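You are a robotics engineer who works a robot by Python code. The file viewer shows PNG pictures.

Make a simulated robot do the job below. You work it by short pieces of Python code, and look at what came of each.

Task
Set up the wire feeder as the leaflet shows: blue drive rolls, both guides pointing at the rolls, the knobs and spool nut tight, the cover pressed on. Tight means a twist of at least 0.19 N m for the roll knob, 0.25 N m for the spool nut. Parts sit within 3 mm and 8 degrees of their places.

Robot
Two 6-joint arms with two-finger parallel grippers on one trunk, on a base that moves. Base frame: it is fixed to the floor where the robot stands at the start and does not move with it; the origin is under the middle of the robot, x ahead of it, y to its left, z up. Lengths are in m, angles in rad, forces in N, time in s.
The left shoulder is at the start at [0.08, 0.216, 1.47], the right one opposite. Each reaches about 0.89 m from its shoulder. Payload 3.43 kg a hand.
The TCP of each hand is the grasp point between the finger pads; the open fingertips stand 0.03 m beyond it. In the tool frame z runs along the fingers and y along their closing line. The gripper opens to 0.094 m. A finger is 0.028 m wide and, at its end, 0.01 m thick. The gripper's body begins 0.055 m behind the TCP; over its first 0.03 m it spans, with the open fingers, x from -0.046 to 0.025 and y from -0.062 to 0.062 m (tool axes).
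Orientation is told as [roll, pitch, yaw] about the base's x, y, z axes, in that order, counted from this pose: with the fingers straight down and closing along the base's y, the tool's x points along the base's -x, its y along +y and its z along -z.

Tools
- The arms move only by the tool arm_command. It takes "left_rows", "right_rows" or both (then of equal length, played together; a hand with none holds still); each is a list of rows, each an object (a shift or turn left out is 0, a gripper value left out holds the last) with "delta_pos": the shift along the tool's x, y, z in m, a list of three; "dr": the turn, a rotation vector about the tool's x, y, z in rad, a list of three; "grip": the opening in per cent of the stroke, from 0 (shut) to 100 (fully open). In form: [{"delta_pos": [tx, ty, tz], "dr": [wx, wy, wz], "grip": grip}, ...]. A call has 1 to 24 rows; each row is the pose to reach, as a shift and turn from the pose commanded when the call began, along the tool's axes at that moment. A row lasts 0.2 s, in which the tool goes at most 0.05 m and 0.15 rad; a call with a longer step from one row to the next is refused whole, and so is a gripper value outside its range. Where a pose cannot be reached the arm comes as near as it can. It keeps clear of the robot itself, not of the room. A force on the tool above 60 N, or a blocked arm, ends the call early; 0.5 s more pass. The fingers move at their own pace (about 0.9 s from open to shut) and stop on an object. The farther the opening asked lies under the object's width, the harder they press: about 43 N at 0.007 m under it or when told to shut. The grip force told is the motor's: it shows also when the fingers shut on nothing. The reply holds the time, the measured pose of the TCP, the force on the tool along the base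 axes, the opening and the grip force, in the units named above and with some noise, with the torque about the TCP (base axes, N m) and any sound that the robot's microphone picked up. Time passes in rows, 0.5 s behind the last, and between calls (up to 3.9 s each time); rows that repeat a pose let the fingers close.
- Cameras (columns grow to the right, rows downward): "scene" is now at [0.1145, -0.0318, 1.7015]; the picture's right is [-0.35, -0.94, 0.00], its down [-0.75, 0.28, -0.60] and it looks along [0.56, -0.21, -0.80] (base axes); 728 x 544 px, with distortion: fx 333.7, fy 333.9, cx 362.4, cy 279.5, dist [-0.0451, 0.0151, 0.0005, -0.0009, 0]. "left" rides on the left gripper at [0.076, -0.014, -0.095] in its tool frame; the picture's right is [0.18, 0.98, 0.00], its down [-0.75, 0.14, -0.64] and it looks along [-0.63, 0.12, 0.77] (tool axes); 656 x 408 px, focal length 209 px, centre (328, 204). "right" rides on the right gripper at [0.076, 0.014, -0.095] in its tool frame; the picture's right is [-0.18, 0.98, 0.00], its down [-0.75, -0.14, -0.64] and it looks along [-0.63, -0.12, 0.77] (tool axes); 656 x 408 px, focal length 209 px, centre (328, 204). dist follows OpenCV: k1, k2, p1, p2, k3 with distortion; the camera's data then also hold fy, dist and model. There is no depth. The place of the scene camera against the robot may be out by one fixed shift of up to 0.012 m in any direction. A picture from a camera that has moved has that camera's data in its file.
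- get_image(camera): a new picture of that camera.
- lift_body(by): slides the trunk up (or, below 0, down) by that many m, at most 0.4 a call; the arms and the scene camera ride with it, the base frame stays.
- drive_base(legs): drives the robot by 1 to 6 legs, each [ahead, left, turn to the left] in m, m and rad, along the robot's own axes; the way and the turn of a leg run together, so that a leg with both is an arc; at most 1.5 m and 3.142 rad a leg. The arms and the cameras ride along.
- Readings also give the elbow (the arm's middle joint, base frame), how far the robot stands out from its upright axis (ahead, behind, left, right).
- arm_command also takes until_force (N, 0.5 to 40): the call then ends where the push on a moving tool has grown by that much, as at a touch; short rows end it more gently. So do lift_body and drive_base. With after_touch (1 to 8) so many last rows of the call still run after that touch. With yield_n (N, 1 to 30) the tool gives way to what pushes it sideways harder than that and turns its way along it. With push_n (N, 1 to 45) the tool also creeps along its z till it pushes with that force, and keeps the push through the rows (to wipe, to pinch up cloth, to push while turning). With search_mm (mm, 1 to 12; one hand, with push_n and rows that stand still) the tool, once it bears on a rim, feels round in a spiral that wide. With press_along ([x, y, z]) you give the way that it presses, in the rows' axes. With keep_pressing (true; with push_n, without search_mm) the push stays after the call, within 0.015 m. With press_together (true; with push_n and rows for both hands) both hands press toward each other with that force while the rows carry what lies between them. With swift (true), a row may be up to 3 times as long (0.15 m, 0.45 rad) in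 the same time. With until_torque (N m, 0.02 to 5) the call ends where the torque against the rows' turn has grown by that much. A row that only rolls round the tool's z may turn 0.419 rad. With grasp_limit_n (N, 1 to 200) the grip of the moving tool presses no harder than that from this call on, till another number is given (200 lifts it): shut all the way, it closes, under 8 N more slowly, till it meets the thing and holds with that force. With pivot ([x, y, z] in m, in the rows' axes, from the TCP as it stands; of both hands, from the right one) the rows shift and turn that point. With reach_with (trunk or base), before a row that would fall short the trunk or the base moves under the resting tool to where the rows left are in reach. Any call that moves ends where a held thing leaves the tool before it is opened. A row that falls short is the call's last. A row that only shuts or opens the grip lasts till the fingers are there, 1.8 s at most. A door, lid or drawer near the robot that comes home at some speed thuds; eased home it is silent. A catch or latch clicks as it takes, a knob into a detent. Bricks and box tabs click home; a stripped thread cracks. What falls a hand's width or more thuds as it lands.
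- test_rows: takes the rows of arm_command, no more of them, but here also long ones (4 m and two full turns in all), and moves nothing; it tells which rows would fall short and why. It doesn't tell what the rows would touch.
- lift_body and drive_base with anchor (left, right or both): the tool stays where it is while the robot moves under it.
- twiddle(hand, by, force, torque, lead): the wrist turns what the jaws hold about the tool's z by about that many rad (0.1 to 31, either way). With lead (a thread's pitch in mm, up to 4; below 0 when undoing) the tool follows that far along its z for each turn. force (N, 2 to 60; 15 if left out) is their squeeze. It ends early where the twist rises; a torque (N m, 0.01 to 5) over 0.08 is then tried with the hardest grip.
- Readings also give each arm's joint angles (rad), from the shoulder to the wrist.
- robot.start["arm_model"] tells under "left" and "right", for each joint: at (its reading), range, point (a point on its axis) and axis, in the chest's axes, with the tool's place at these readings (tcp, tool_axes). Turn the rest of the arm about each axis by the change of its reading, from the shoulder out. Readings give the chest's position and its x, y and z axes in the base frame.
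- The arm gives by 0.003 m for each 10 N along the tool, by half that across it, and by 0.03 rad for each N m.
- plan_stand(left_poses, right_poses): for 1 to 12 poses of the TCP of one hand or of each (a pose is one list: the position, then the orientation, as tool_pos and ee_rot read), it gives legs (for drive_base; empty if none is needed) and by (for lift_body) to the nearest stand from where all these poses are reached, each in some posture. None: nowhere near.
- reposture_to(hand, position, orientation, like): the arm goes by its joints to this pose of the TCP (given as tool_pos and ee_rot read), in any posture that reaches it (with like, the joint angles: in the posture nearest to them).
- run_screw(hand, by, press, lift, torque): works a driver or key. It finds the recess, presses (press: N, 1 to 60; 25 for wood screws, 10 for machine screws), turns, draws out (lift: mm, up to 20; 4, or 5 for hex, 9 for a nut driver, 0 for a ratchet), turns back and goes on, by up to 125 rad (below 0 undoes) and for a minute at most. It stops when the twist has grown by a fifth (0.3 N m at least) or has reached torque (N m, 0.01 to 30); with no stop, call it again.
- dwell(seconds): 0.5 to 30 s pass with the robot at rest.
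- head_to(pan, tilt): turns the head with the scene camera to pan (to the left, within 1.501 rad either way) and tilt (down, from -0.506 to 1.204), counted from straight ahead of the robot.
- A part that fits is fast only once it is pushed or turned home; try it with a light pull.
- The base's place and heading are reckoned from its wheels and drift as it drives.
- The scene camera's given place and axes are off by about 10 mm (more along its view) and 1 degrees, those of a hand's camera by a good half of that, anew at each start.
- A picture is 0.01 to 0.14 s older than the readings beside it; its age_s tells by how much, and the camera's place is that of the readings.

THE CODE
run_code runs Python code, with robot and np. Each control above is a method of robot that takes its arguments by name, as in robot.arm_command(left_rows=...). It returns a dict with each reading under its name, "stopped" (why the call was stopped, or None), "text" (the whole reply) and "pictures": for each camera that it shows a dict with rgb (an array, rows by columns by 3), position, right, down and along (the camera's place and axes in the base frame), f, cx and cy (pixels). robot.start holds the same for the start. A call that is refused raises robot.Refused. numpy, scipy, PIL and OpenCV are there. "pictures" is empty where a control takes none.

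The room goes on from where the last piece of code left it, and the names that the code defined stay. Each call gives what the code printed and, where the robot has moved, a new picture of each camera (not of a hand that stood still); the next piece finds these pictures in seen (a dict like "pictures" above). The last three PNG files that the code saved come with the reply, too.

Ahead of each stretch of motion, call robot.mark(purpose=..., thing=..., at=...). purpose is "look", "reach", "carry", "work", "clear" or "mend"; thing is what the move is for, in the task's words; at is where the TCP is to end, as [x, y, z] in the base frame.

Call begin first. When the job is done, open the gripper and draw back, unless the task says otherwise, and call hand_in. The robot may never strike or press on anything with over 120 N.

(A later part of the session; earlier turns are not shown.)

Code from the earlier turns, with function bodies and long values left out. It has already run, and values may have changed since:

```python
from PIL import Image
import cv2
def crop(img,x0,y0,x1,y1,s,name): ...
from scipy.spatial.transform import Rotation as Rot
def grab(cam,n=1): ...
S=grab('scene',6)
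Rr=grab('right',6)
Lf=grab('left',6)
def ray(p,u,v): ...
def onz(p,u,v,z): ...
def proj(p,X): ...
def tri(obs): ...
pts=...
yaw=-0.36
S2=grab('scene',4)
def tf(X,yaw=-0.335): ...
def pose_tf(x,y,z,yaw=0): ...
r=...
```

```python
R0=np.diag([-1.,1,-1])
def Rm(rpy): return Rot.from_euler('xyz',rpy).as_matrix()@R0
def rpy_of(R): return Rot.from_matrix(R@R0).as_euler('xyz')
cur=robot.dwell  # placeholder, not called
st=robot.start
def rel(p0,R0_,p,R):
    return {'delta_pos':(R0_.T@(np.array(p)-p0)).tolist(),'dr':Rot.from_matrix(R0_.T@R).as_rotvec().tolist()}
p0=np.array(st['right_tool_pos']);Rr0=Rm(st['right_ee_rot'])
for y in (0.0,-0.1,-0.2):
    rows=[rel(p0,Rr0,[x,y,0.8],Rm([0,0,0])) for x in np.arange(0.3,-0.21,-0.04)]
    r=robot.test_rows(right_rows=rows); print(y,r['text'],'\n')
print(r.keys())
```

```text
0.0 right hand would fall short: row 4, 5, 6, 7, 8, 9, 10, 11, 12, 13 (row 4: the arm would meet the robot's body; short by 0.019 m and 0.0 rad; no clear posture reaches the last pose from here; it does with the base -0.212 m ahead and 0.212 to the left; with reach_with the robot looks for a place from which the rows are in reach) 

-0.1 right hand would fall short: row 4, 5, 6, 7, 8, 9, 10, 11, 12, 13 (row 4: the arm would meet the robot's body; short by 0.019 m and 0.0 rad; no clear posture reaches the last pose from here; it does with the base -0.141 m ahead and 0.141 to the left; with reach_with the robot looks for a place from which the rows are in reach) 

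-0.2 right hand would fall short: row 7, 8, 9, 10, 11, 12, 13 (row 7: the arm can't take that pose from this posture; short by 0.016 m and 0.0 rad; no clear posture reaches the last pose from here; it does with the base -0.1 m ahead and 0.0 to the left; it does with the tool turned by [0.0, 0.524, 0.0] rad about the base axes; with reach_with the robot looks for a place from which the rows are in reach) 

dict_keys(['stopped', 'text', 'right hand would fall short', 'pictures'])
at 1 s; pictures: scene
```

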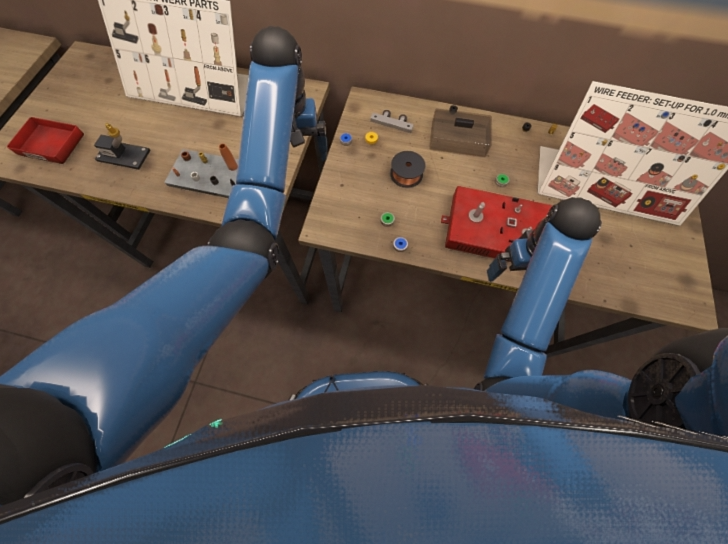

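```python
import pickle,copy
ST=dict(robot.start)
LOG=[]   # pictures with tool poses
def upd(r):
    global ST
    if 'left_tool_pos' in r: ST={k:v for k,v in r.items() if k!='pictures'}
    return r
def pose(h): return np.array(ST[h+'_tool_pos'],float),Rm(ST[h+'_ee_rot'])
def show(r,hs=('left','right')):
    print('t',r.get('time'),'stopped:',r.get('stopped'))
    known=('time','left_','right_','trunk travel','robot x','stands out','chest','head pan','stopped')
    for h in hs:
        print(' ',h,'pos',r[h+'_tool_pos'],'rot',r[h+'_ee_rot'],'F',r[h+'_contact_force'],'T',r[h+'_ft_torque'],'w',r[h+'_width'],'grip',r[h+'_finger_force'],'q',r[h+'_joint angles'])
    print('  base',r['robot x, y, heading'],'chest',r['chest position'])
    for l in r['text'].split('\n'):
        if not l.startswith(known): print('  >',l)
EP=0  # stand number
def snap(cam,name,n=3):
    p=grab(cam,n); p['cam']=cam; p['name']=name; p['ep']=EP; p['st']=dict(ST)
    if cam!='scene': p['tp'],p['tR']=pose(cam); p['w']=ST[cam+'_width']
    LOG.append(p); PIC[name]=p; return p
PIC={}
for p,c,nm in ((Rr,'right','r0'),(Lf,'left','l0'),(S,'scene','s0'),(S2,'scene','s1')):
    p['cam']=c;p['name']=nm;p['ep']=0;p['st']=dict(ST)
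    if c!='scene': p['tp'],p['tR']=pose(c); p['w']=.094
    LOG.append(p);PIC[nm]=p
from scipy.ndimage import gaussian_filter1d
def path(h,way,Rend=None,grip=None,vmax=0.042,wmax=0.13,n=None,blend=0.03,rspan=(0,1),gspan=(0,.6),start=None):
    """smooth path through way points; returns list of (p,R,grip)"""
    p0,Ra=pose(h) if start is None else start
    Rb=Ra if Rend is None else Rend
    P=np.array([p0]+[np.array(w,float) for w in way])
    d=np.r_[0,np.cumsum(np.linalg.norm(np.diff(P,axis=0),axis=1)+1e-9)]
    s=np.linspace(0,d[-1],400); Q=np.stack([np.interp(s,d,P[:,i]) for i in range(3)],1)
    if len(P)>2 and blend>0:
        sg=blend/2/(d[-1]/400); m=399
        E=np.vstack([2*Q[0]-Q[m:0:-1],Q,2*Q[-1]-Q[-2::-1]])
        Q=gaussian_filter1d(E,sg,axis=0)[m:m+400]; Q[0]=P[0]; Q[-1]=P[-1]
    rv=Rot.from_matrix(Rb@Ra.T).as_rotvec() if not isinstance(Rb,tuple) else np.array(Rb)
    ang=np.linalg.norm(rv)
    def prof(n):
        t=(np.arange(n)+.5)/n; v=np.minimum(1,np.minimum(t,1-t)*n/2.2+.12); return np.cumsum(v)/v.sum()
    def build(n):
        out=[]
        for u in prof(n):
            p=np.array([np.interp(u*399,np.arange(400),Q[:,i]) for i in range(3)])
            a=np.clip((u-rspan[0])/(rspan[1]-rspan[0]),0,1)
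            g=None
            if grip is not None and u>=gspan[0]: g=grip
            out.append((p,Rot.from_rotvec(rv*a).as_matrix()@Ra,g))
        return out
    if n is not None: return build(n)
    for n in range(2,200):
        o=build(n); pp=np.array([p0]+[x[0] for x in o]); RR=[Ra]+[x[1] for x in o]
        if np.linalg.norm(np.diff(pp,axis=0),axis=1).max()<=vmax and max(Rot.from_matrix(RR[i+1]@RR[i].T).magnitude() for i in range(n))<=wmax: return o
def torows(h,pl,base=None):
    p0,Ra=pose(h) if base is None else base
    rows=[]
    for p,R,g in pl:
        r=rel(p0,Ra,p,R)
        if g is not None: r['grip']=float(g)
        rows.append(r)
    return rows
def G(w): return float(np.clip(w/0.094*100,0,100))
def play(plans,test=True,quiet=False,**kw):
    n=len(next(iter(plans.values()))); k=int(np.ceil(n/24)); m=int(np.ceil(n/k))
    for i in range(0,n,m):
        args={h+'_rows':torows(h,pl[i:i+m]) for h,pl in plans.items()}
        if test and 'reach_with' not in kw:
            t=robot.test_rows(**args)
            if 'would fall short' in t['text'] and ': row' in t['text']:
                print('NOT MOVED:',t['text']); return None
        r=upd(robot.arm_command(**args,**kw))
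        if r['stopped']: break
    if not quiet: show(r,tuple(plans))
    return r
def go(h,way,Rend=None,grip=None,kw={},**k): return play({h:path(h,way,Rend,grip,**k)},**kw)
def Ry(yaw): return Rm([0,0,yaw])
robot.mark(purpose='reach',thing='blue drive roll',at=[0.508,-0.142,0.88])
pl=path('right',[[0.44,-0.22,1.0],[0.505,-0.142,0.965]],Ry(0.9),G(0.07))
print(len(pl),robot.test_rows(right_rows=torows('right',pl))['text'])
play({'right':pl})
p=snap('right','r1'); snap('scene','s2')
Image.fromarray(p['rgb']).resize((1312,816),Image.LANCZOS).save('a.png')
```

```text
9 every row is in reach
t 3.5 stopped: None
  right pos [0.5046, -0.1416, 0.9667] rot [0.004, -0.001, 0.901] F [1.0, -1.1, 0.4] T [0.02, -0.03, -0.01] w 0.0703 grip 0.1 q [-0.169, 0.218, 0.0, 1.62, 0.005, -1.838, -0.73]
  base [-0.0011, -0.001, -0.001] chest [0.0003, 0.0008, 1.4696]
  > right joints allow a turn about the tool's z of: [3.665, -2.269]
at 3 s; pictures: scene, right, a.png
```

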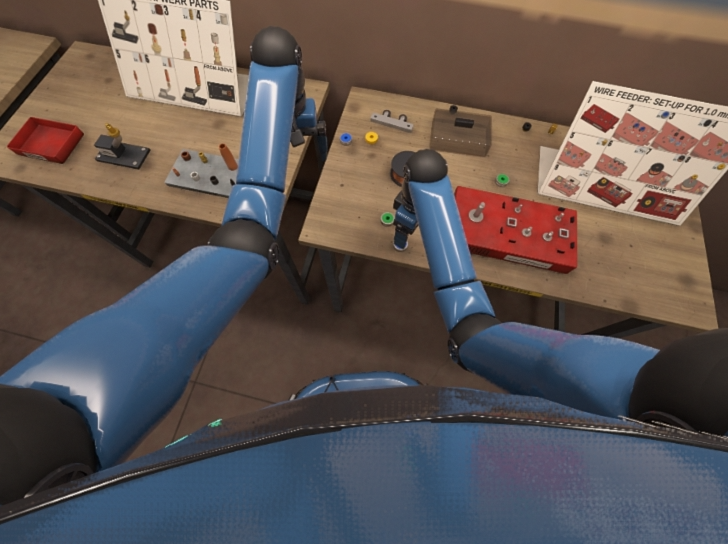

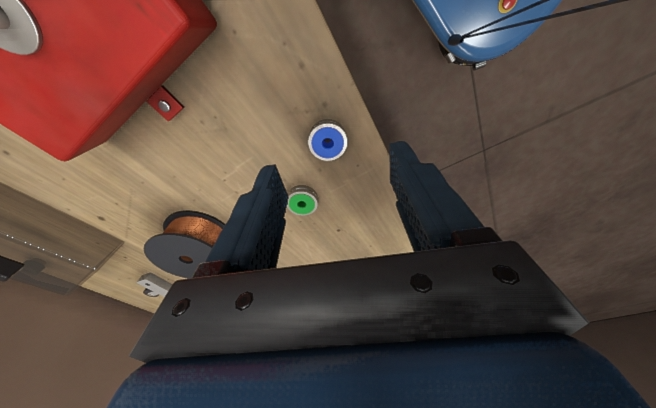

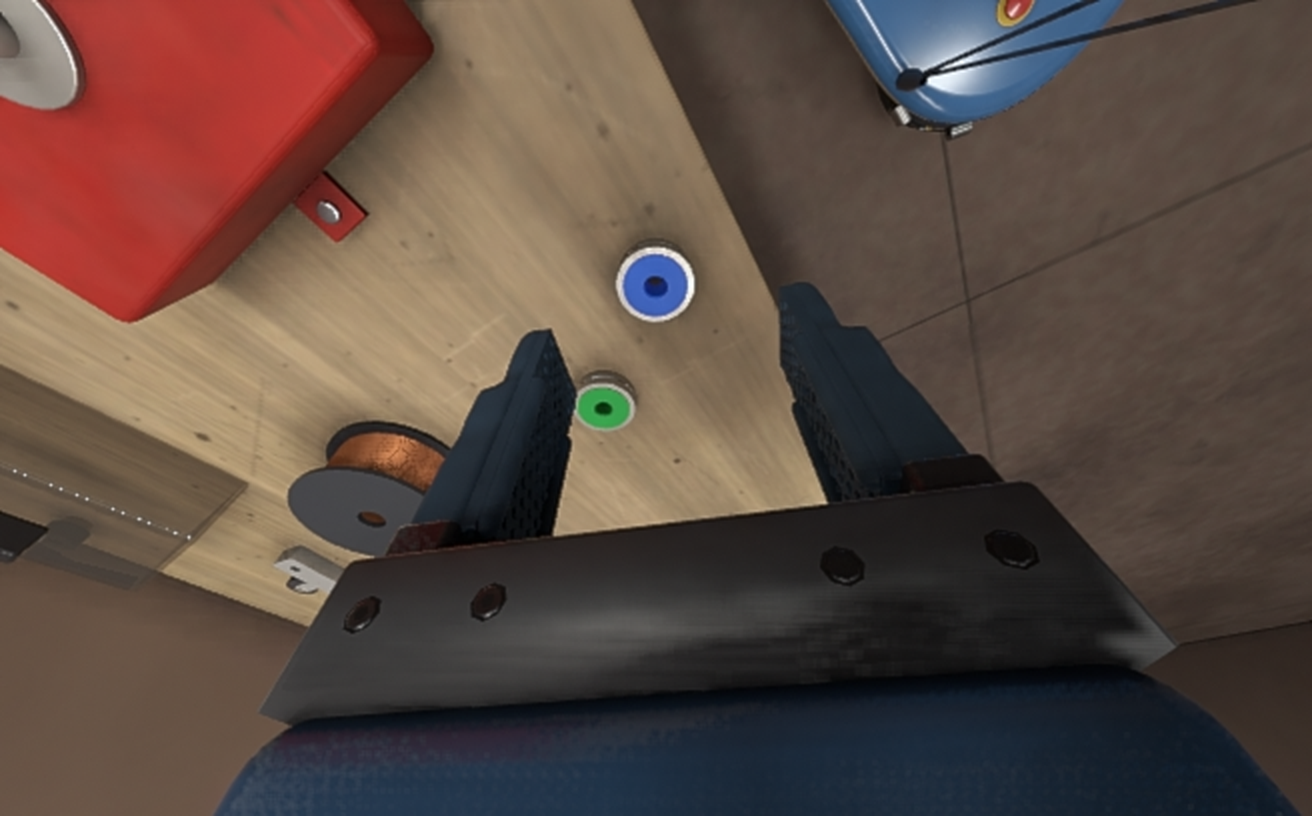

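```python
crop(PIC['s2']['rgb'],435,175,595,285,8,'a.png')
# nominal camera mounts in the tool frame
MNT={}
for c,nm in (('right','r0'),('left','l0')):
    ps=[p for p in LOG if p['cam']==c]
    for p in ps:
        Rc=np.stack([p['right'],p['down'],p['along']],1); print(c,p['tR'].T@(p['position']-p['tp']),(p['tR'].T@Rc).T.ravel())
    p=ps[0]; Rc=np.stack([p['right'],p['down'],p['along']],1)
    U,_,Vt=np.linalg.svd(p['tR'].T@Rc); MNT[c]=(p['tR'].T@(p['position']-p['tp']),U@Vt)
def ortho(p,z,x0,x1,y0,y1,res,yaw=-0.335,mask=None):
    """top view, x up, y left, in frame turned by yaw"""
    xs=np.arange(x1,x0,-res); ys=np.arange(y1,y0,-res)
    Y,X=np.meshgrid(ys,xs); c,s=np.cos(yaw),np.sin(yaw)
    P=np.stack([c*X-s*Y,s*X+c*Y,np.full_like(X,z)],-1).reshape(-1,3)
    D=P-p['position']; d=D@p['along']; x=D@p['right']/d; y=D@p['down']/d
    if 'dist' in p:
        k1,k2,p1,p2,k3=p['dist']; r2=x*x+y*y; f=1+k1*r2+k2*r2*r2
        x,y=x*f+2*p1*x*y+p2*(r2+2*x*x),y*f+p1*(r2+2*y*y)+2*p2*x*y
    u=(x*p['f']+p['cx']).reshape(X.shape).astype(np.float32); v=(y*p.get('fy',p['f'])+p['cy']).reshape(X.shape).astype(np.float32)
    u[(d<0.01).reshape(X.shape)]=-100
    return cv2.remap(p['rgb'],u,v,cv2.INTER_CUBIC)
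ims=[ortho(PIC[n],0.85,0.45,0.9,-0.3,0.35,0.001) for n in ('r0','r1','l0','s2')]
Image.fromarray(np.vstack([np.hstack(ims[:2]),np.hstack(ims[2:])])).save('b.png')
```

```text
right [ 0.0759  0.015  -0.0945] [-0.1853  0.9827  0.0004 -0.7528 -0.1417 -0.6427 -0.6315 -0.1194  0.7661]
right [ 0.0762  0.0137 -0.0938] [-0.1855  0.9827 -0.0003 -0.753  -0.1424 -0.6425 -0.6314 -0.119   0.7663]
left [ 0.0761 -0.0146 -0.0939] [ 0.1829  0.9831  0.0033 -0.753   0.1422 -0.6425 -0.6322  0.115   0.7663]
at 3 s; pictures: a.png, b.png
```

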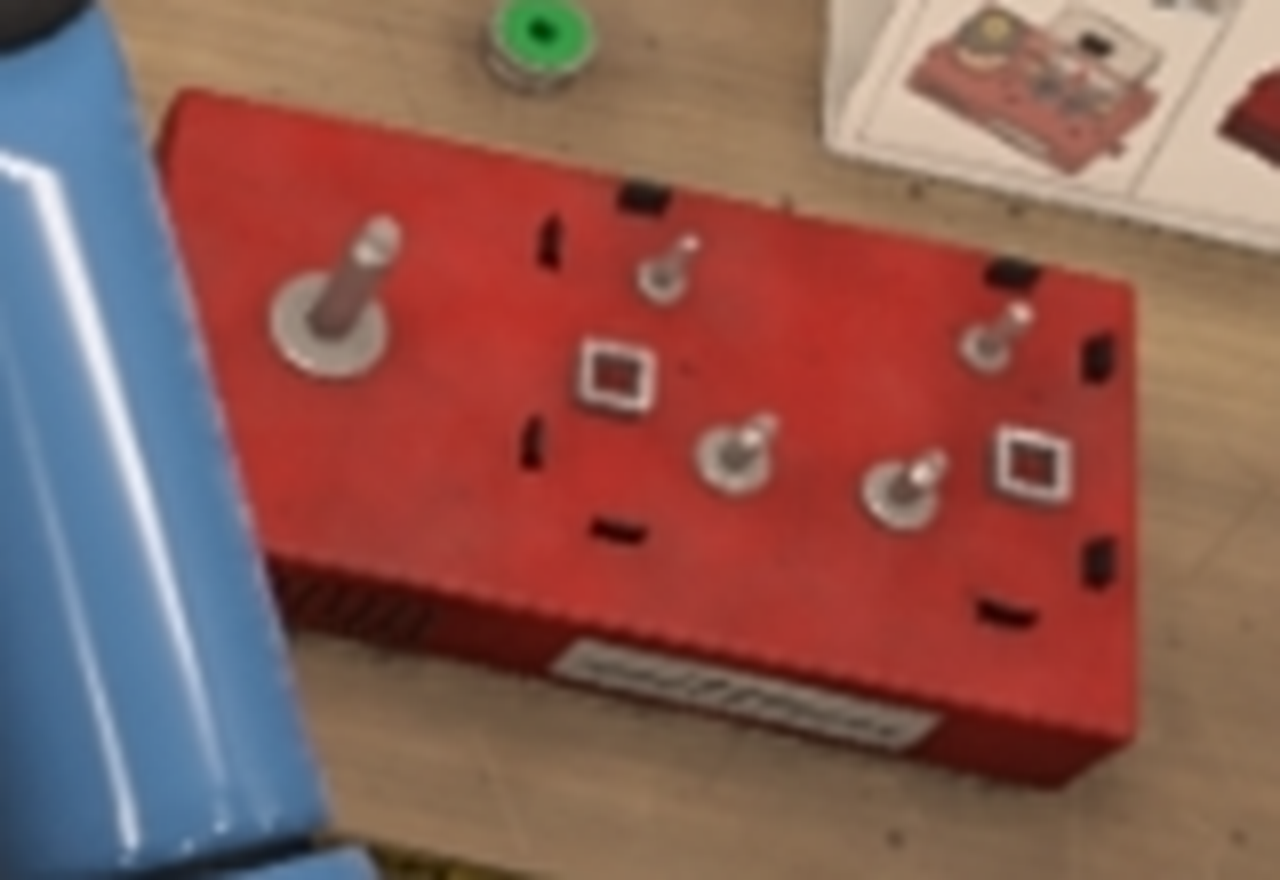

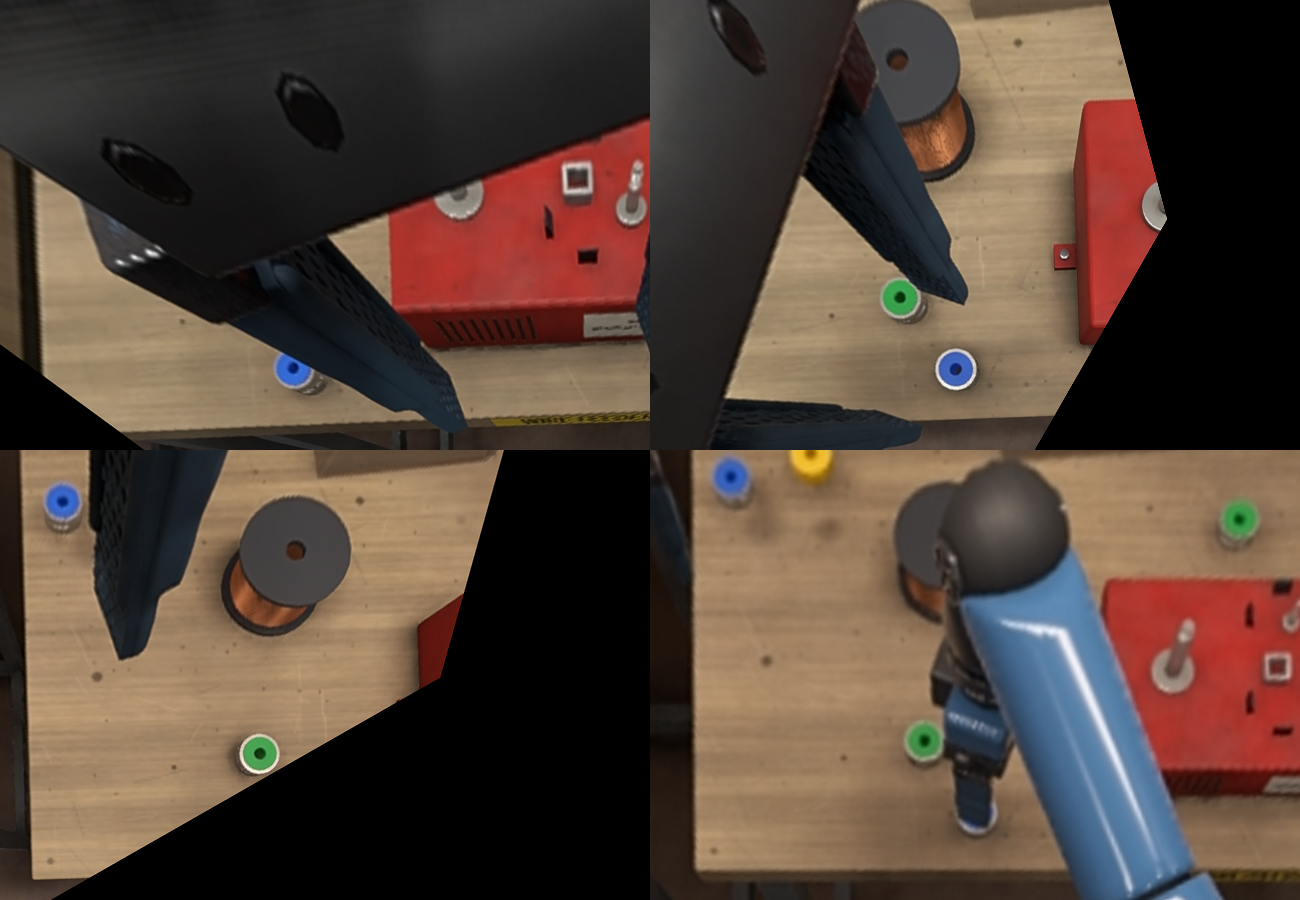

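```python
from scipy.optimize import least_squares
YT=-0.335
RT=Rot.from_euler('z',YT).as_matrix()   # table frame -> world
CAL={'zt':0.845,'right':np.zeros(6),'left':np.zeros(6),'scene':np.zeros(6),'sshift':np.zeros(3),'ep':{0:np.zeros(3)},'pic':{}}
EPC=RT@np.array([0.65,-0.28,0])
def epT(e,cal=None):
    """odometry frame of stand e -> world (R,t)"""
    a=(cal or CAL)['ep'].get(e,np.zeros(3)); R=Rot.from_euler('z',a[2]).as_matrix()
    return R,EPC-R@EPC+np.array([a[0],a[1],0])
def cp(p,cal=None):
    """corrected camera, world frame"""
    cal=cal or CAL
    if isinstance(p,str): p=PIC[p]
    Rc=np.stack([p['right'],p['down'],p['along']],1); U,_,Vt=np.linalg.svd(Rc); Rc=U@Vt
    a=cal[p['cam']]+cal['pic'].get(p['name'],0)
    pos=p['position']+Rc@a[:3]; Rc=Rc@Rot.from_rotvec(a[3:]).as_matrix()
    if p['cam']=='scene': pos=pos+Rot.from_euler('z',p['st']['robot x, y, heading'][2]).as_matrix()@cal['sshift']
    R,t=epT(p['ep'],cal); pos=R@pos+t; Rc=R@Rc
    q=dict(p); q.update(position=pos,right=Rc[:,0],down=Rc[:,1],along=Rc[:,2]); return q
def norm_xy(p,uv):
    uv=np.asarray(uv,float).reshape(-1,2); f=p['f']; fy=p.get('fy',f)
    if 'dist' in p:
        K=np.array([[f,0,p['cx']],[0,fy,p['cy']],[0,0,1]])
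        return cv2.undistortPoints(uv[:,None,:],K,np.array(p['dist'])).reshape(-1,2)
    return (uv-[p['cx'],p['cy']])/f
def onz_n(q,xy,z):
    d=xy[:,:1]*q['right']+xy[:,1:]*q['down']+q['along']
    return q['position']+d*((z-q['position'][2])/d[:,2])[:,None]
OX=(0.46,1.13,-0.86,0.33); RES=0.001
def o2w(ij,z):
    ij=np.asarray(ij,float).reshape(-1,2)
    return np.stack([OX[1]-ij[:,1]*RES,OX[3]-ij[:,0]*RES,np.full(len(ij),z)],1)@RT.T
def tabview(p):
    q=cp(p); o=ortho(q,CAL['zt'],*OX,RES).astype(np.float32)+1
    r,g,b=[cv2.GaussianBlur(o[...,i],(0,0),1.5) for i in range(3)]
    m=(r>95)&(g/r>0.70)&(g/r<0.92)&(b/r>0.45)&(b/r<0.80)&(b/g<0.89)
    m=cv2.morphologyEx(m.astype(np.uint8),cv2.MORPH_CLOSE,cv2.getStructuringElement(cv2.MORPH_ELLIPSE,(9,9)))
    m=cv2.morphologyEx(m,cv2.MORPH_OPEN,np.ones((15,15),np.uint8)); m=cv2.erode(m,np.ones((7,7),np.uint8))
    H,W=m.shape; jj,ii=np.meshgrid(np.arange(W),np.arange(H)); P=o2w(np.stack([jj.ravel(),ii.ravel()],1),CAL['zt'])-q['position']
    dep=np.maximum(P@q['along'],1e-3); rng=np.linalg.norm(P,axis=1)
    res=(dep/q['f']*np.sqrt(rng/np.abs(P[:,2]))).reshape(H,W)*1000   # mm per px
    m&=(res<5).astype(np.uint8)
    return np.log(o.mean(2)),m,res
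def bp(g,m,s):
    mf=m.astype(np.float32); n=lambda s: cv2.GaussianBlur(g*mf,(0,0),s)/(cv2.GaussianBlur(mf,(0,0),s)+1e-4)
    return (n(s)-n(6))*mf
MATCH={}
def match(a,b,V,srch=20,hw=12,thr=0.75):
    (ga,ma,ra),(gb,mb,rb)=V[a],V[b]
    both=(ma&mb)>0
    if both.sum()<1500: return 0
    sa,sb=np.median(ra[both]),np.median(rb[both]); s=max(sa,sb,1.2)*0.75
    A=bp(ga,ma,np.sqrt(s*s-(.55*sa)**2)); B=bp(gb,mb,np.sqrt(s*s-(.55*sb)**2))
    k=np.ones((2*hw+1,)*2,np.uint8); ea=cv2.erode(ma,k,borderValue=0); eb=cv2.erode(mb,k,borderValue=0)
    fs=cv2.goodFeaturesToTrack(A,150,0.01,12,mask=ea&mb,blockSize=9)
    if fs is None: return 0
    out=[];H,W=A.shape
    for x,y in fs.reshape(-1,2).astype(int):
        x0,y0=max(x-hw-srch,0),max(y-hw-srch,0)
        T=A[y-hw:y+hw+1,x-hw:x+hw+1]; I=B[y0:y+hw+srch+1,x0:x+hw+srch+1]
        C=cv2.matchTemplate(I,T,cv2.TM_CCOEFF_NORMED); _,mx,_,(i,j)=cv2.minMaxLoc(C)
        if mx<thr or i<1 or j<1 or i>C.shape[1]-2 or j>C.shape[0]-2: continue
        g=np.array([C[j,i+1]-C[j,i-1],C[j+1,i]-C[j-1,i]])/2
        Hs=np.array([[C[j,i+1]+C[j,i-1]-2*mx,0],[0,C[j+1,i]+C[j-1,i]-2*mx]]); Hs[0,1]=Hs[1,0]=(C[j+1,i+1]+C[j-1,i-1]-C[j+1,i-1]-C[j-1,i+1])/4
        ev,evec=np.linalg.eigh(-Hs)
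        if ev[0]<0.006: continue
        d=-np.linalg.solve(Hs,g)
        if np.abs(d).max()>1.2: continue
        xb,yb=x0+i+hw+d[0],y0+j+hw+d[1]
        if not eb[int(yb),int(xb)]: continue
        sig=np.sqrt((1.02-mx)/ev/25+0.01*(ra[y,x]**2+rb[y,x]**2))   # mm
        E=(np.array([[0,-1],[-1,0]])@evec); E=RT[:2,:2]@E
        out.append((x,y,xb,yb,(E/sig).T*1000))
    if len(out)<3: return 0
    ua=proj(cp(a),o2w([o[:2] for o in out],CAL['zt'])); ub=proj(cp(b),o2w([o[2:4] for o in out],CAL['zt']))
    MATCH[(a,b)]=(norm_xy(PIC[a],ua),norm_xy(PIC[b],ub),np.array([o[4] for o in out])); return len(out)
MAN={}   # name -> list of (pic,u,v,sigma px)
EXTRA=[]
def fit(verbose=True,perpic=True):
    names=sorted({n for k in MATCH for n in k}|{o[0] for v in MAN.values() for o in v}); eps=sorted({PIC[n]['ep'] for n in names}-{0}); pn=sorted(MAN)
    P0=[tri([(cp(n),u,v) for n,u,v,s in MAN[k]])[0] for k in pn]
    pp=names if perpic else []
    x0=np.r_[CAL['zt'],CAL['right'],CAL['left'],CAL['scene'],CAL['sshift'],np.ravel([CAL['ep'].get(e,np.zeros(3)) for e in eps]),np.ravel([CAL['pic'].get(n,np.zeros(6)) for n in pp]),np.ravel(P0)]
    MX={k:[(n,norm_xy(PIC[n],[u,v])[0],s) for n,u,v,s in MAN[k]] for k in pn}
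    def un(x):
        c={'zt':x[0],'right':x[1:7],'left':x[7:13],'scene':x[13:19],'sshift':x[19:22],'ep':dict(CAL['ep']),'pic':{}}; i=22
        for e in eps: c['ep'][e]=x[i:i+3]; i+=3
        for n in pp: c['pic'][n]=x[i:i+6]; i+=6
        return c,dict(zip(pn,x[i:].reshape(-1,3)))
    def rob(r): 
        n2=(r*r).sum(1,keepdims=True)+1e-12; return (r*np.sqrt(4*np.log1p(n2/4)/n2)).ravel()
    def f(x,det=False):
        c,P=un(x); Q={n:cp(n,c) for n in names}; out=[];D={}
        for (a,b),(xa,xb,W) in MATCH.items():
            d=(onz_n(Q[a],xa,c['zt'])-onz_n(Q[b],xb,c['zt']))[:,:2]; r=np.einsum('nij,nj->ni',W,d); out.append(rob(r)); D[a,b]=(len(d),round(float(np.median(np.linalg.norm(d,axis=1)))*1000,2))
        for k in pn:
            e=[]
            for n,xy,s in MX[k]:
                q=Q[n]; d=P[k]-q['position']; e.append((np.array([d@q['right'],d@q['down']])/(d@q['along'])-xy)*q['f']/s)
            out.append(rob(np.array(e))); D[k]=(P[k]@RT,np.round(np.array(e)*np.array([[o[2]] for o in MX[k]]),1).tolist())
        for h in ('right','left'): out.append(c[h]/np.r_[[.004]*3,[.007]*3])
        out.append(c['scene']/np.r_[.007,.007,.012,[.012]*3]); out.append(c['sshift']/.006)
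        for e in eps: out.append(c['ep'][e]/[.03,.03,.03])
        for n in pp: out.append(c['pic'][n]/np.r_[[.0003]*3,[.001]*3])
        for g in EXTRA: out.append(np.ravel(g(c,P)))
        return D if det else np.concatenate(out)
    s=least_squares(f,x0,x_scale=1e-3,method='trf',max_nfev=40); c,P=un(s.x); CAL.update(c)
    sd=np.sqrt(np.diag(np.linalg.inv(s.jac.T@s.jac)))
    global PTS; PTS=P
    if verbose:
        for k,v in f(s.x,True).items(): print(k,v)
    print('zt %.4f +- %.4f'%(c['zt'],sd[0]))
    for i,h in enumerate(('right','left','scene')): print(h,c[h],'+-',sd[1+6*i:7+6*i])
    print('sshift',c['sshift'],'ep',c['ep'])
import itertools
def matchall(names,srch=20,pairs=None):
    V={n:tabview(PIC[n]) for n in names}
    for a,b in (pairs or itertools.combinations(names,2)):
        MATCH.pop((a,b),None); match(a,b,V,srch)
    return V
nm=['r0','r1','l0','s0','s2']
V=matchall(nm,22); fit(); V=matchall(nm,5); fit()
Image.fromarray(np.vstack([np.clip(128+1200*bp(V[n][0],V[n][1],1.2),0,255).astype(np.uint8)[200:] for n in ('r1','l0','s0')])).save('a.png')
```

```text
('r0', 'r1') (33, 0.38)
('r0', 'l0') (37, 0.65)
('r0', 's0') (13, 0.38)
('r1', 'l0') (15, 0.12)
('r1', 's0') (27, 0.43)
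('r1', 's2') (7, 0.93)
('l0', 's0') (28, 0.38)
('l0', 's2') (14, 0.27)
('s0', 's2') (37, 0.32)
zt 0.8500 +- 0.0036
right [0.0013 0.0042 0.0016 0.0036 0.0003 0.0076] +- [0.0016 0.0019 0.0024 0.001  0.0023 0.0026]
left [-0.0014 -0.0011 -0.0018 -0.0082 -0.0039 -0.0037] +- [0.0016 0.0025 0.0026 0.0019 0.0024 0.0027]
scene [-0.006  -0.0063  0.0188 -0.0066 -0.0013 -0.0264] +- [0.0039 0.0026 0.0036 0.0018 0.0022 0.0029]
sshift [ 0.0059  0.0062 -0.005 ] ep {0: array([0., 0., 0.])}
('r0', 'r1') (35, 0.37)
('r0', 'l0') (35, 0.69)
('r0', 's0') (26, 0.28)
('r0', 's2') (35, 0.24)
('r1', 'l0') (16, 0.15)
('r1', 's0') (29, 0.56)
('r1', 's2') (23, 0.59)
('l0', 's0') (30, 0.35)
('l0', 's2') (26, 0.3)
('s0', 's2') (28, 0.28)
zt 0.8511 +- 0.0035
right [0.0018 0.0044 0.0009 0.0042 0.0003 0.0076] +- [0.0016 0.0019 0.0024 0.0009 0.0023 0.0026]
left [-0.0018 -0.002  -0.0021 -0.0071 -0.0044 -0.0044] +- [0.0015 0.0025 0.0026 0.0016 0.0023 0.0027]
scene [-0.0063 -0.0069  0.0198 -0.0075  0.0002 -0.0268] +- [0.0038 0.0025 0.0035 0.0015 0.002  0.0029]
sshift [ 0.0061  0.0069 -0.0056] ep {0: array([0., 0., 0.])}
at 3 s; pictures: a.png
```

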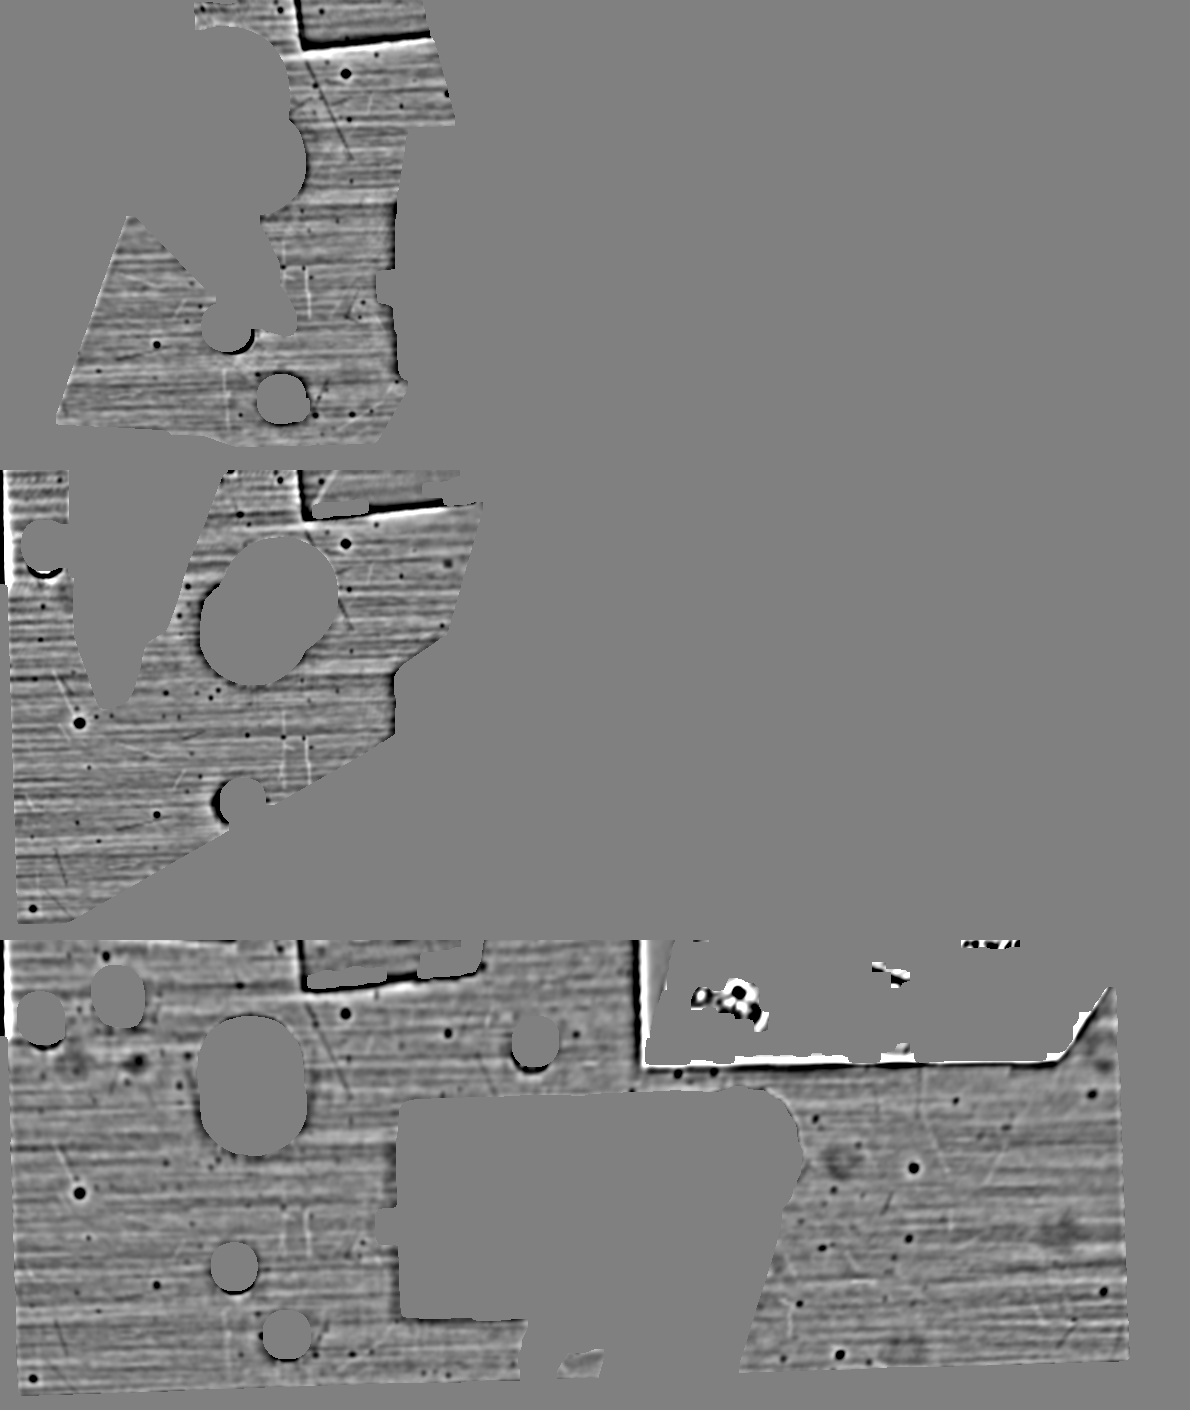

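```python
from PIL import ImageDraw
def zoom(p,cu,cv,hw,hh,s,marks=(),gamma=1.0,grid=10):
    if isinstance(p,str): p=PIC[p]
    x0,y0=int(round(cu-hw)),int(round(cv-hh)); M=np.array([[s,0,(-x0+.5)*s-.5],[0,s,(-y0+.5)*s-.5]],float)
    im=cv2.warpAffine(p['rgb'],M,(int(2*hw*s),int(2*hh*s)),flags=cv2.INTER_CUBIC)
    im=Image.fromarray((255*(im/255.)**gamma).astype(np.uint8)); d=ImageDraw.Draw(im)
    T=lambda u,v:((u-x0+.5)*s-.5,(v-y0+.5)*s-.5)
    if grid:
        for u in range(-(-x0//grid)*grid,x0+2*hw,grid): x,_=T(u,0); d.line([x,0,x,8],fill='yellow'); d.text((x+2,8),str(u),fill='yellow')
        for v in range(-(-y0//grid)*grid,y0+2*hh,grid): _,y=T(0,v); d.line([0,y,8,y],fill='yellow'); d.text((10,y-5),str(v),fill='yellow')
    for m in marks:
        m=np.atleast_2d(m)
        if len(m)==1: x,y=T(*m[0]); d.line([x-4,y,x+4,y],fill='magenta'); d.line([x,y-4,x,y+4],fill='magenta')
        else: d.line([T(*a) for a in m],fill='lime')
    return im
def sheet(ims,nc,name='a.png'):
    w=max(i.size[0] for i in ims);h=max(i.size[1] for i in ims); nr=-(-len(ims)//nc)
    o=Image.new('RGB',(w*nc,h*nr))
    for k,i in enumerate(ims): o.paste(i,(k%nc*w,k//nc*h))
    o.save(name)
def toolpts(p,X):
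    if isinstance(p,str): p=PIC[p]
    R,t=epT(p['ep']); return (np.atleast_2d(X)@p['tR'].T+p['tp'])@R.T+t
ims=[]
for n in ('r0','r1','l0'):
    p=PIC[n]
    for sg in (-1,1):
        w=p['w']/2*sg
        mk=[proj(cp(p),toolpts(p,[[x,w,z]])) for x,z in ((0,.03),(.007,.03),(-.007,.03),(.014,.03),(-.014,.03),(.014,0),(-.014,0))]
        c=mk[0][0]; ims.append(zoom(p,c[0],c[1]+5,35,25,9,mk,0.6))
sheet(ims,2)
```

```text
at 3 s; pictures: a.png
```

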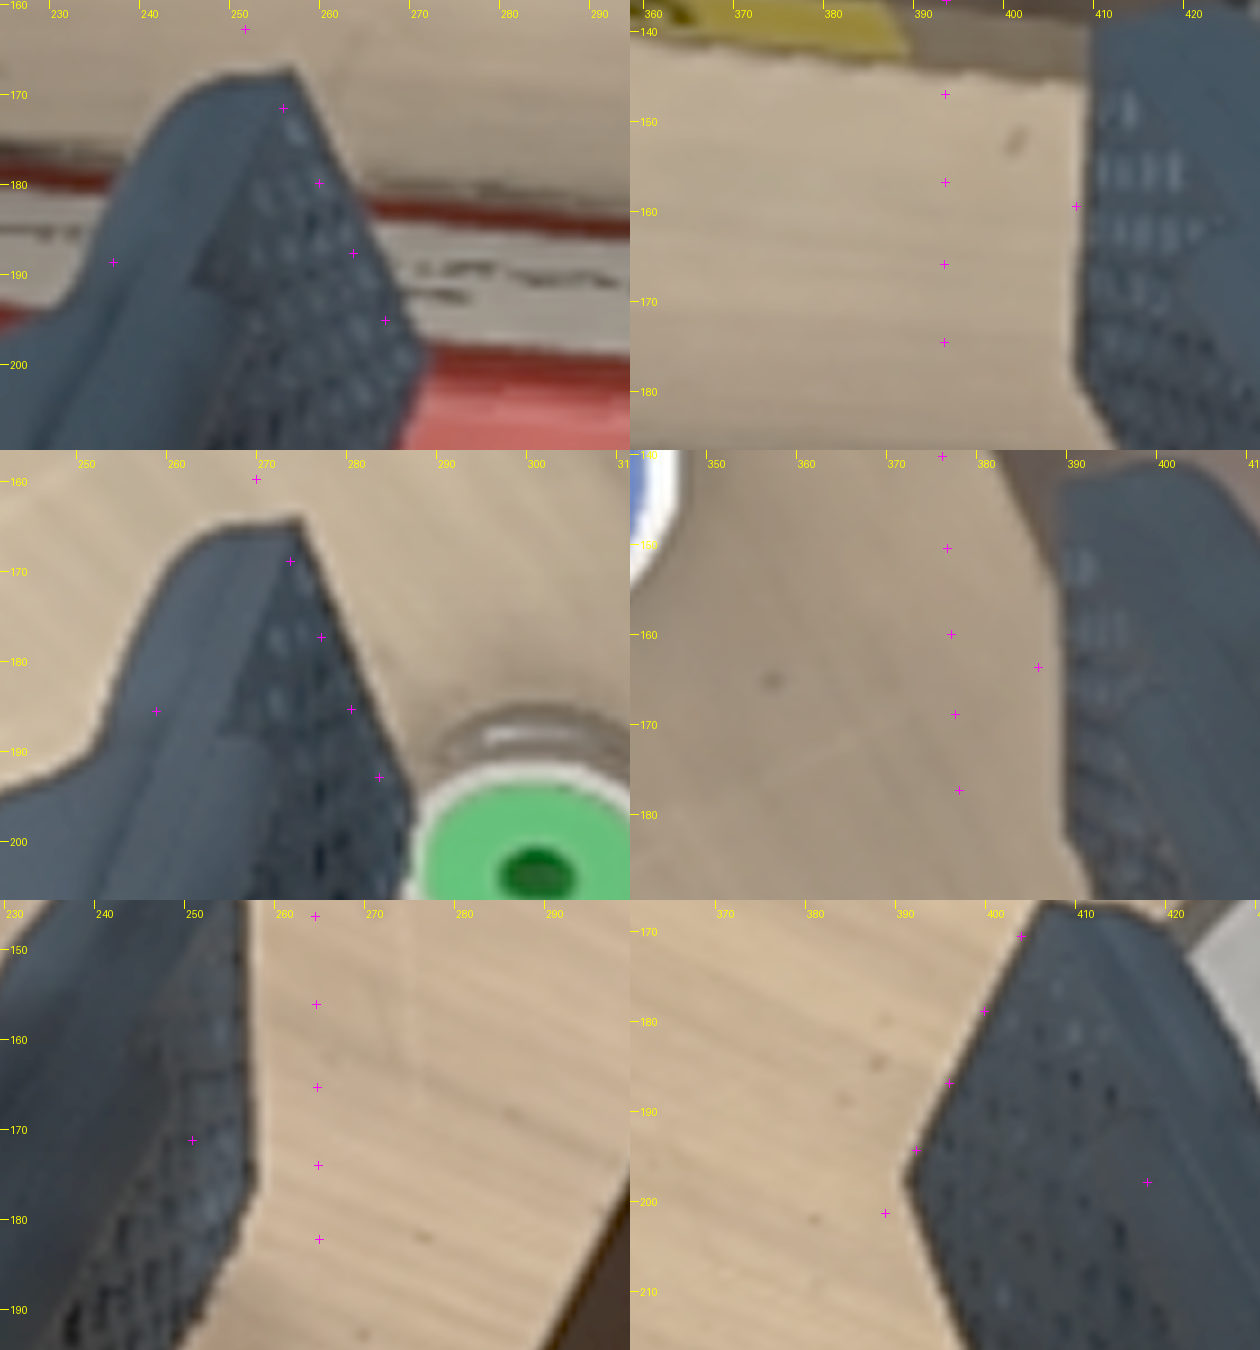

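```python
ims=[zoom('r0',409,140,15,12,14,gamma=.5,grid=5),zoom('l0',257,140,15,12,14,gamma=.6,grid=5),zoom('l0',406,167,15,12,14,gamma=.6,grid=5)]
sheet(ims,3)
FING={'r0':[(257,166.8),(272.3,199),(409.7,139.5),(407.7,178)],'r1':[(275,164),(287.7,196),(389,143),(389.7,182)],'l0':[(257.3,138.5),(258.3,176.5),(406,166),(390.8,198)]}
for n,uv in FING.items():
    p=PIC[n]
    for q,lab in ((p,'nominal'),(cp(p),'fit')):
        def f(x):
            X=[[x[0],x[3]-p['w']/2,x[2]],[x[1],x[3]-p['w']/2,x[2]],[x[0],x[3]+p['w']/2,x[2]],[x[1],x[3]+p['w']/2,x[2]]]
            return (proj(q,toolpts(p,X))-np.array(uv)).ravel()
        s=least_squares(f,[.014,-.014,.03,0],x_scale=1e-3); print(n,lab,s.x,s.fun.round(1))
```

```text
r0 nominal [ 0.0187 -0.008   0.022   0.0055] [ 0.1 -0.4 -0.2 -0.2  0.3  0.4 -0.2  0.2]
r0 fit [ 0.0149 -0.0118  0.0204  0.0068] [ 0.1  0.2 -0.   0.4  0.1 -0.2 -0.2 -0.3]
r1 nominal [ 0.0191 -0.0077  0.0223  0.0043] [-0.2 -0.5  0.3  0.7  0.3  0.6 -0.4 -0.7]
r1 fit [ 0.0152 -0.0115  0.0203  0.0057] [-0.2 -0.1  0.4  1.1  0.1  0.1 -0.3 -1.2]
l0 nominal [ 0.0192 -0.0076  0.0253 -0.0001] [-0.2  0.8  0.   0.5  0.3 -0.8 -0.  -0.6]
l0 fit [ 0.0207 -0.0062  0.0244 -0.003 ] [-0.2  0.6  0.1  0.3  0.3 -0.5 -0.2 -0.4]
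at 3 s; pictures: a.png
```

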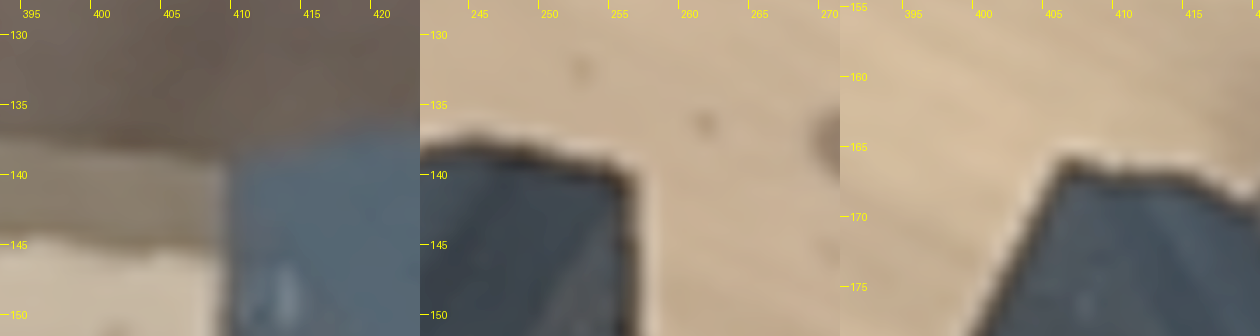

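```python
def camR(p):
    U,_,Vt=np.linalg.svd(np.stack([p['right'],p['down'],p['along']],1)); return U@Vt
def tool_from(p,h):
    t,Rc=MNT[h]; R=camR(p)@Rc.T; return p['position']-R@t,R
def pose(h):
    return tool_from(robot.get_image(camera=h)['pictures'][h],h)
def snap(cam,name,n=3):
    for i in range(6):
        a=robot.get_image(camera=cam)['pictures'][cam]
        if i and np.abs(a['position']-b['position']).max()<0.00011: break
        b=a
    p=grab(cam,n); p['cam']=cam; p['name']=name; p['ep']=EP; p['st']=dict(ST)
    if cam!='scene': p['tp'],p['tR']=tool_from(p,cam); p['w']=ST[cam+'_width']
    LOG.append(p); PIC[name]=p; return p
p=snap('right','r1'); print(p['tp'],rpy_of(p['tR']))
for i in range(3): print(pose('right')[0])
FING['l0']=[(257,140),(258.3,176.5),(406,166),(390.8,198)]; FING['r0'][2]=(409.5,139)
def fing_res(c,P):
    out=[]
    for n,uv in FING.items():
        p=PIC[n]; c2=dict(c); c2['pic']={}; c2['ep']={}; q=cp(p,c2); a=.0139; w=p['w']/2+0.0001
        X=np.array([[a,-w,.03],[-a,-w,.03],[a,w,.03],[-a,w,.03]])@p['tR'].T+p['tp']-q['position']
        d=X@q['along']; out.append((np.stack([X@q['right']/d,X@q['down']/d],1)*q['f']+[q['cx'],q['cy']]-uv).ravel()/0.6)
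    return np.concatenate(out)
EXTRA[:]=[fing_res]
import inspect
V=matchall(nm,5); fit(); print((fing_res(CAL,None)*.6).round(1).reshape(-1,8))
```

```text
[ 0.5054 -0.1426  0.966 ] [ 0.0047 -0.0008  0.9008]
[ 0.5054 -0.1426  0.966 ]
[ 0.5054 -0.1426  0.966 ]
[ 0.5054 -0.1426  0.966 ]
('r0', 'r1') (31, 0.33)
('r0', 'l0') (33, 0.61)
('r0', 's0') (27, 0.29)
('r0', 's2') (32, 0.21)
('r1', 'l0') (18, 0.18)
('r1', 's0') (32, 0.7)
('r1', 's2') (25, 0.48)
('l0', 's0') (30, 0.31)
('l0', 's2') (29, 0.32)
('s0', 's2') (32, 0.38)
zt 0.8368 +- 0.0005
right [-0.0045  0.0002  0.0092  0.0038 -0.0005  0.0072] +- [0.0002 0.0002 0.0004 0.0009 0.001  0.001 ]
left [-0.0002 -0.0001  0.0071 -0.0081 -0.0039 -0.0047] +- [0.0003 0.0003 0.0004 0.0015 0.0012 0.0012]
scene [-0.0077 -0.0085  0.0194 -0.0055  0.0003 -0.0267] +- [0.0036 0.0023 0.0034 0.0014 0.0012 0.0011]
sshift [ 0.0008  0.0071 -0.0028] ep {0: array([0., 0., 0.])}
[[ 0.1 -0.4  0.4  0.9 -0.3 -0.2 -0.7  0.5]
 [-0.2 -0.8  0.8  1.4 -0.4 -0.4 -0.8 -0.7]
 [-0.2 -1.2 -0.1  1.2  0.7 -0.6 -0.3  0.5]]
at 3 s; pictures: none, as the robot has not moved
```

```python
from scipy.ndimage import map_coordinates
def circ(c,r,n=72):
    a=np.linspace(0,2*np.pi,n); return np.array(c)+r*np.stack([np.cos(a),np.sin(a),0*a],1)
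def edge_pts(n,c,r,fun,sign,span=3.0,N=48,arc=None,minstr=0.0):
    """sub-pixel edge points near projected circle; fun: rgb->scalar; sign +1: rises outward"""
    p=PIC[n] if isinstance(n,str) else n; q=cp(p); g=cv2.GaussianBlur(fun(p['rgb'].astype(np.float32)),(0,0),0.6)
    a=np.linspace(0,2*np.pi,N,endpoint=False) if arc is None else np.linspace(*arc,N)
    e=np.stack([np.cos(a),np.sin(a),0*a],1); U=proj(q,np.array(c)+r*e); T=proj(q,np.array(c)+r*(e+0.01*np.stack([-e[:,1],e[:,0],0*a],1)))-U
    Nn=np.stack([T[:,1],-T[:,0]],1); Nn/=np.linalg.norm(Nn,axis=1)[:,None]; Nn*=np.sign(((U-proj(q,c))*Nn).sum(1))[:,None]
    t=np.arange(-span,span+.01,.1); out=[];S_=[]
    for u,nn in zip(U,Nn):
        L=u+t[:,None]*nn; v=map_coordinates(g,[L[:,1],L[:,0]],order=3,prefilter=False); d=np.gradient(v)*10*(sign if sign else 1)
        if not sign: d=np.abs(d)
        i=np.argmax(d)
        if 0<i<len(t)-1: out.append(L[i]); S_.append(d[i])
    S_=np.array(S_); out=np.array(out); return out[S_>max(minstr,0.3*np.percentile(S_,80))]
def fitcirc(obs,c0,r0,fz=None,fr=None):
    """obs: list of (pic, edge px). returns centre (world), radius"""
    Q=[(cp(n),norm_xy(cp(n),uv)) for n,uv in obs]
    def f(x):
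        z=x[2] if fz is None else fz; r=x[3] if fr is None else fr; o=[]
        for q,xy in Q:
            sc=np.linalg.norm(q['position']-[x[0],x[1],z])/q['f']
            o.append((np.linalg.norm(onz_n(q,xy,z)[:,:2]-x[:2],axis=1)-r)/sc)
        return np.r_[np.concatenate(o),(x[2]-z)*1e3,(x[3]-r)*1e3]
    s=least_squares(f,np.r_[c0,r0],x_scale=1e-3,loss='soft_l1',f_scale=.3); return s.x[:3],s.x[3],float(np.median(np.abs(s.fun)))
blue=lambda I:I[...,2]-I[...,0]
gray=lambda I:I.mean(2)
green=lambda I:I[...,1]-I[...,0]
def meas(ns,c,r,fun,sign,it=3,span=3,fz=None,fr=None,**k):
    for i in range(it):
        obs=[(n,edge_pts(n,c,r,fun,sign,span=span if i==0 else min(span,2),**k)) for n in ns]; c,r,e=fitcirc(obs,c,r,fz,fr)
    return c,r,e
c,_=tri([(cp('r1'),328,143),(cp('r0'),508,192),(cp('s0'),349.5,343.5)]); print(c,_)
cB,rB,e=meas(['r1','r0','s0'],c,0.016,blue,-1); print(cB,rB,e)
cg,_=tri([(cp('r1'),301.5,204),(cp('l0'),173,24),(cp('s0'),331.5,321.5)]); cg,rg,e=meas(['r1','l0','s0'],cg,0.016,green,-1); print(cg,rg,e)
ims=[]
for n,c in (('r1',cB),('r0',cB),('r1',cg),('l0',cg)):
    q=cp(n);u=proj(q,c)[0]; ims.append(zoom(n,*u,30,26,11,[proj(q,circ(c,rB)),proj(q,circ(c,.02)),proj(q,circ([c[0],c[1],CAL['zt']],.02))]))
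sheet(ims,2)
```

```text
[ 0.5172 -0.1346  0.8523] [array([ 0.6, -1.5]), array([-0.6,  1.4]), array([-0.4,  0.3])]
[ 0.5191 -0.1349  0.8529] 0.016160992900104924 0.08410385680137017
[ 0.6009 -0.1076  0.8528] 0.016117587071870953 0.07157513274836702
at 3 s; pictures: a.png
```

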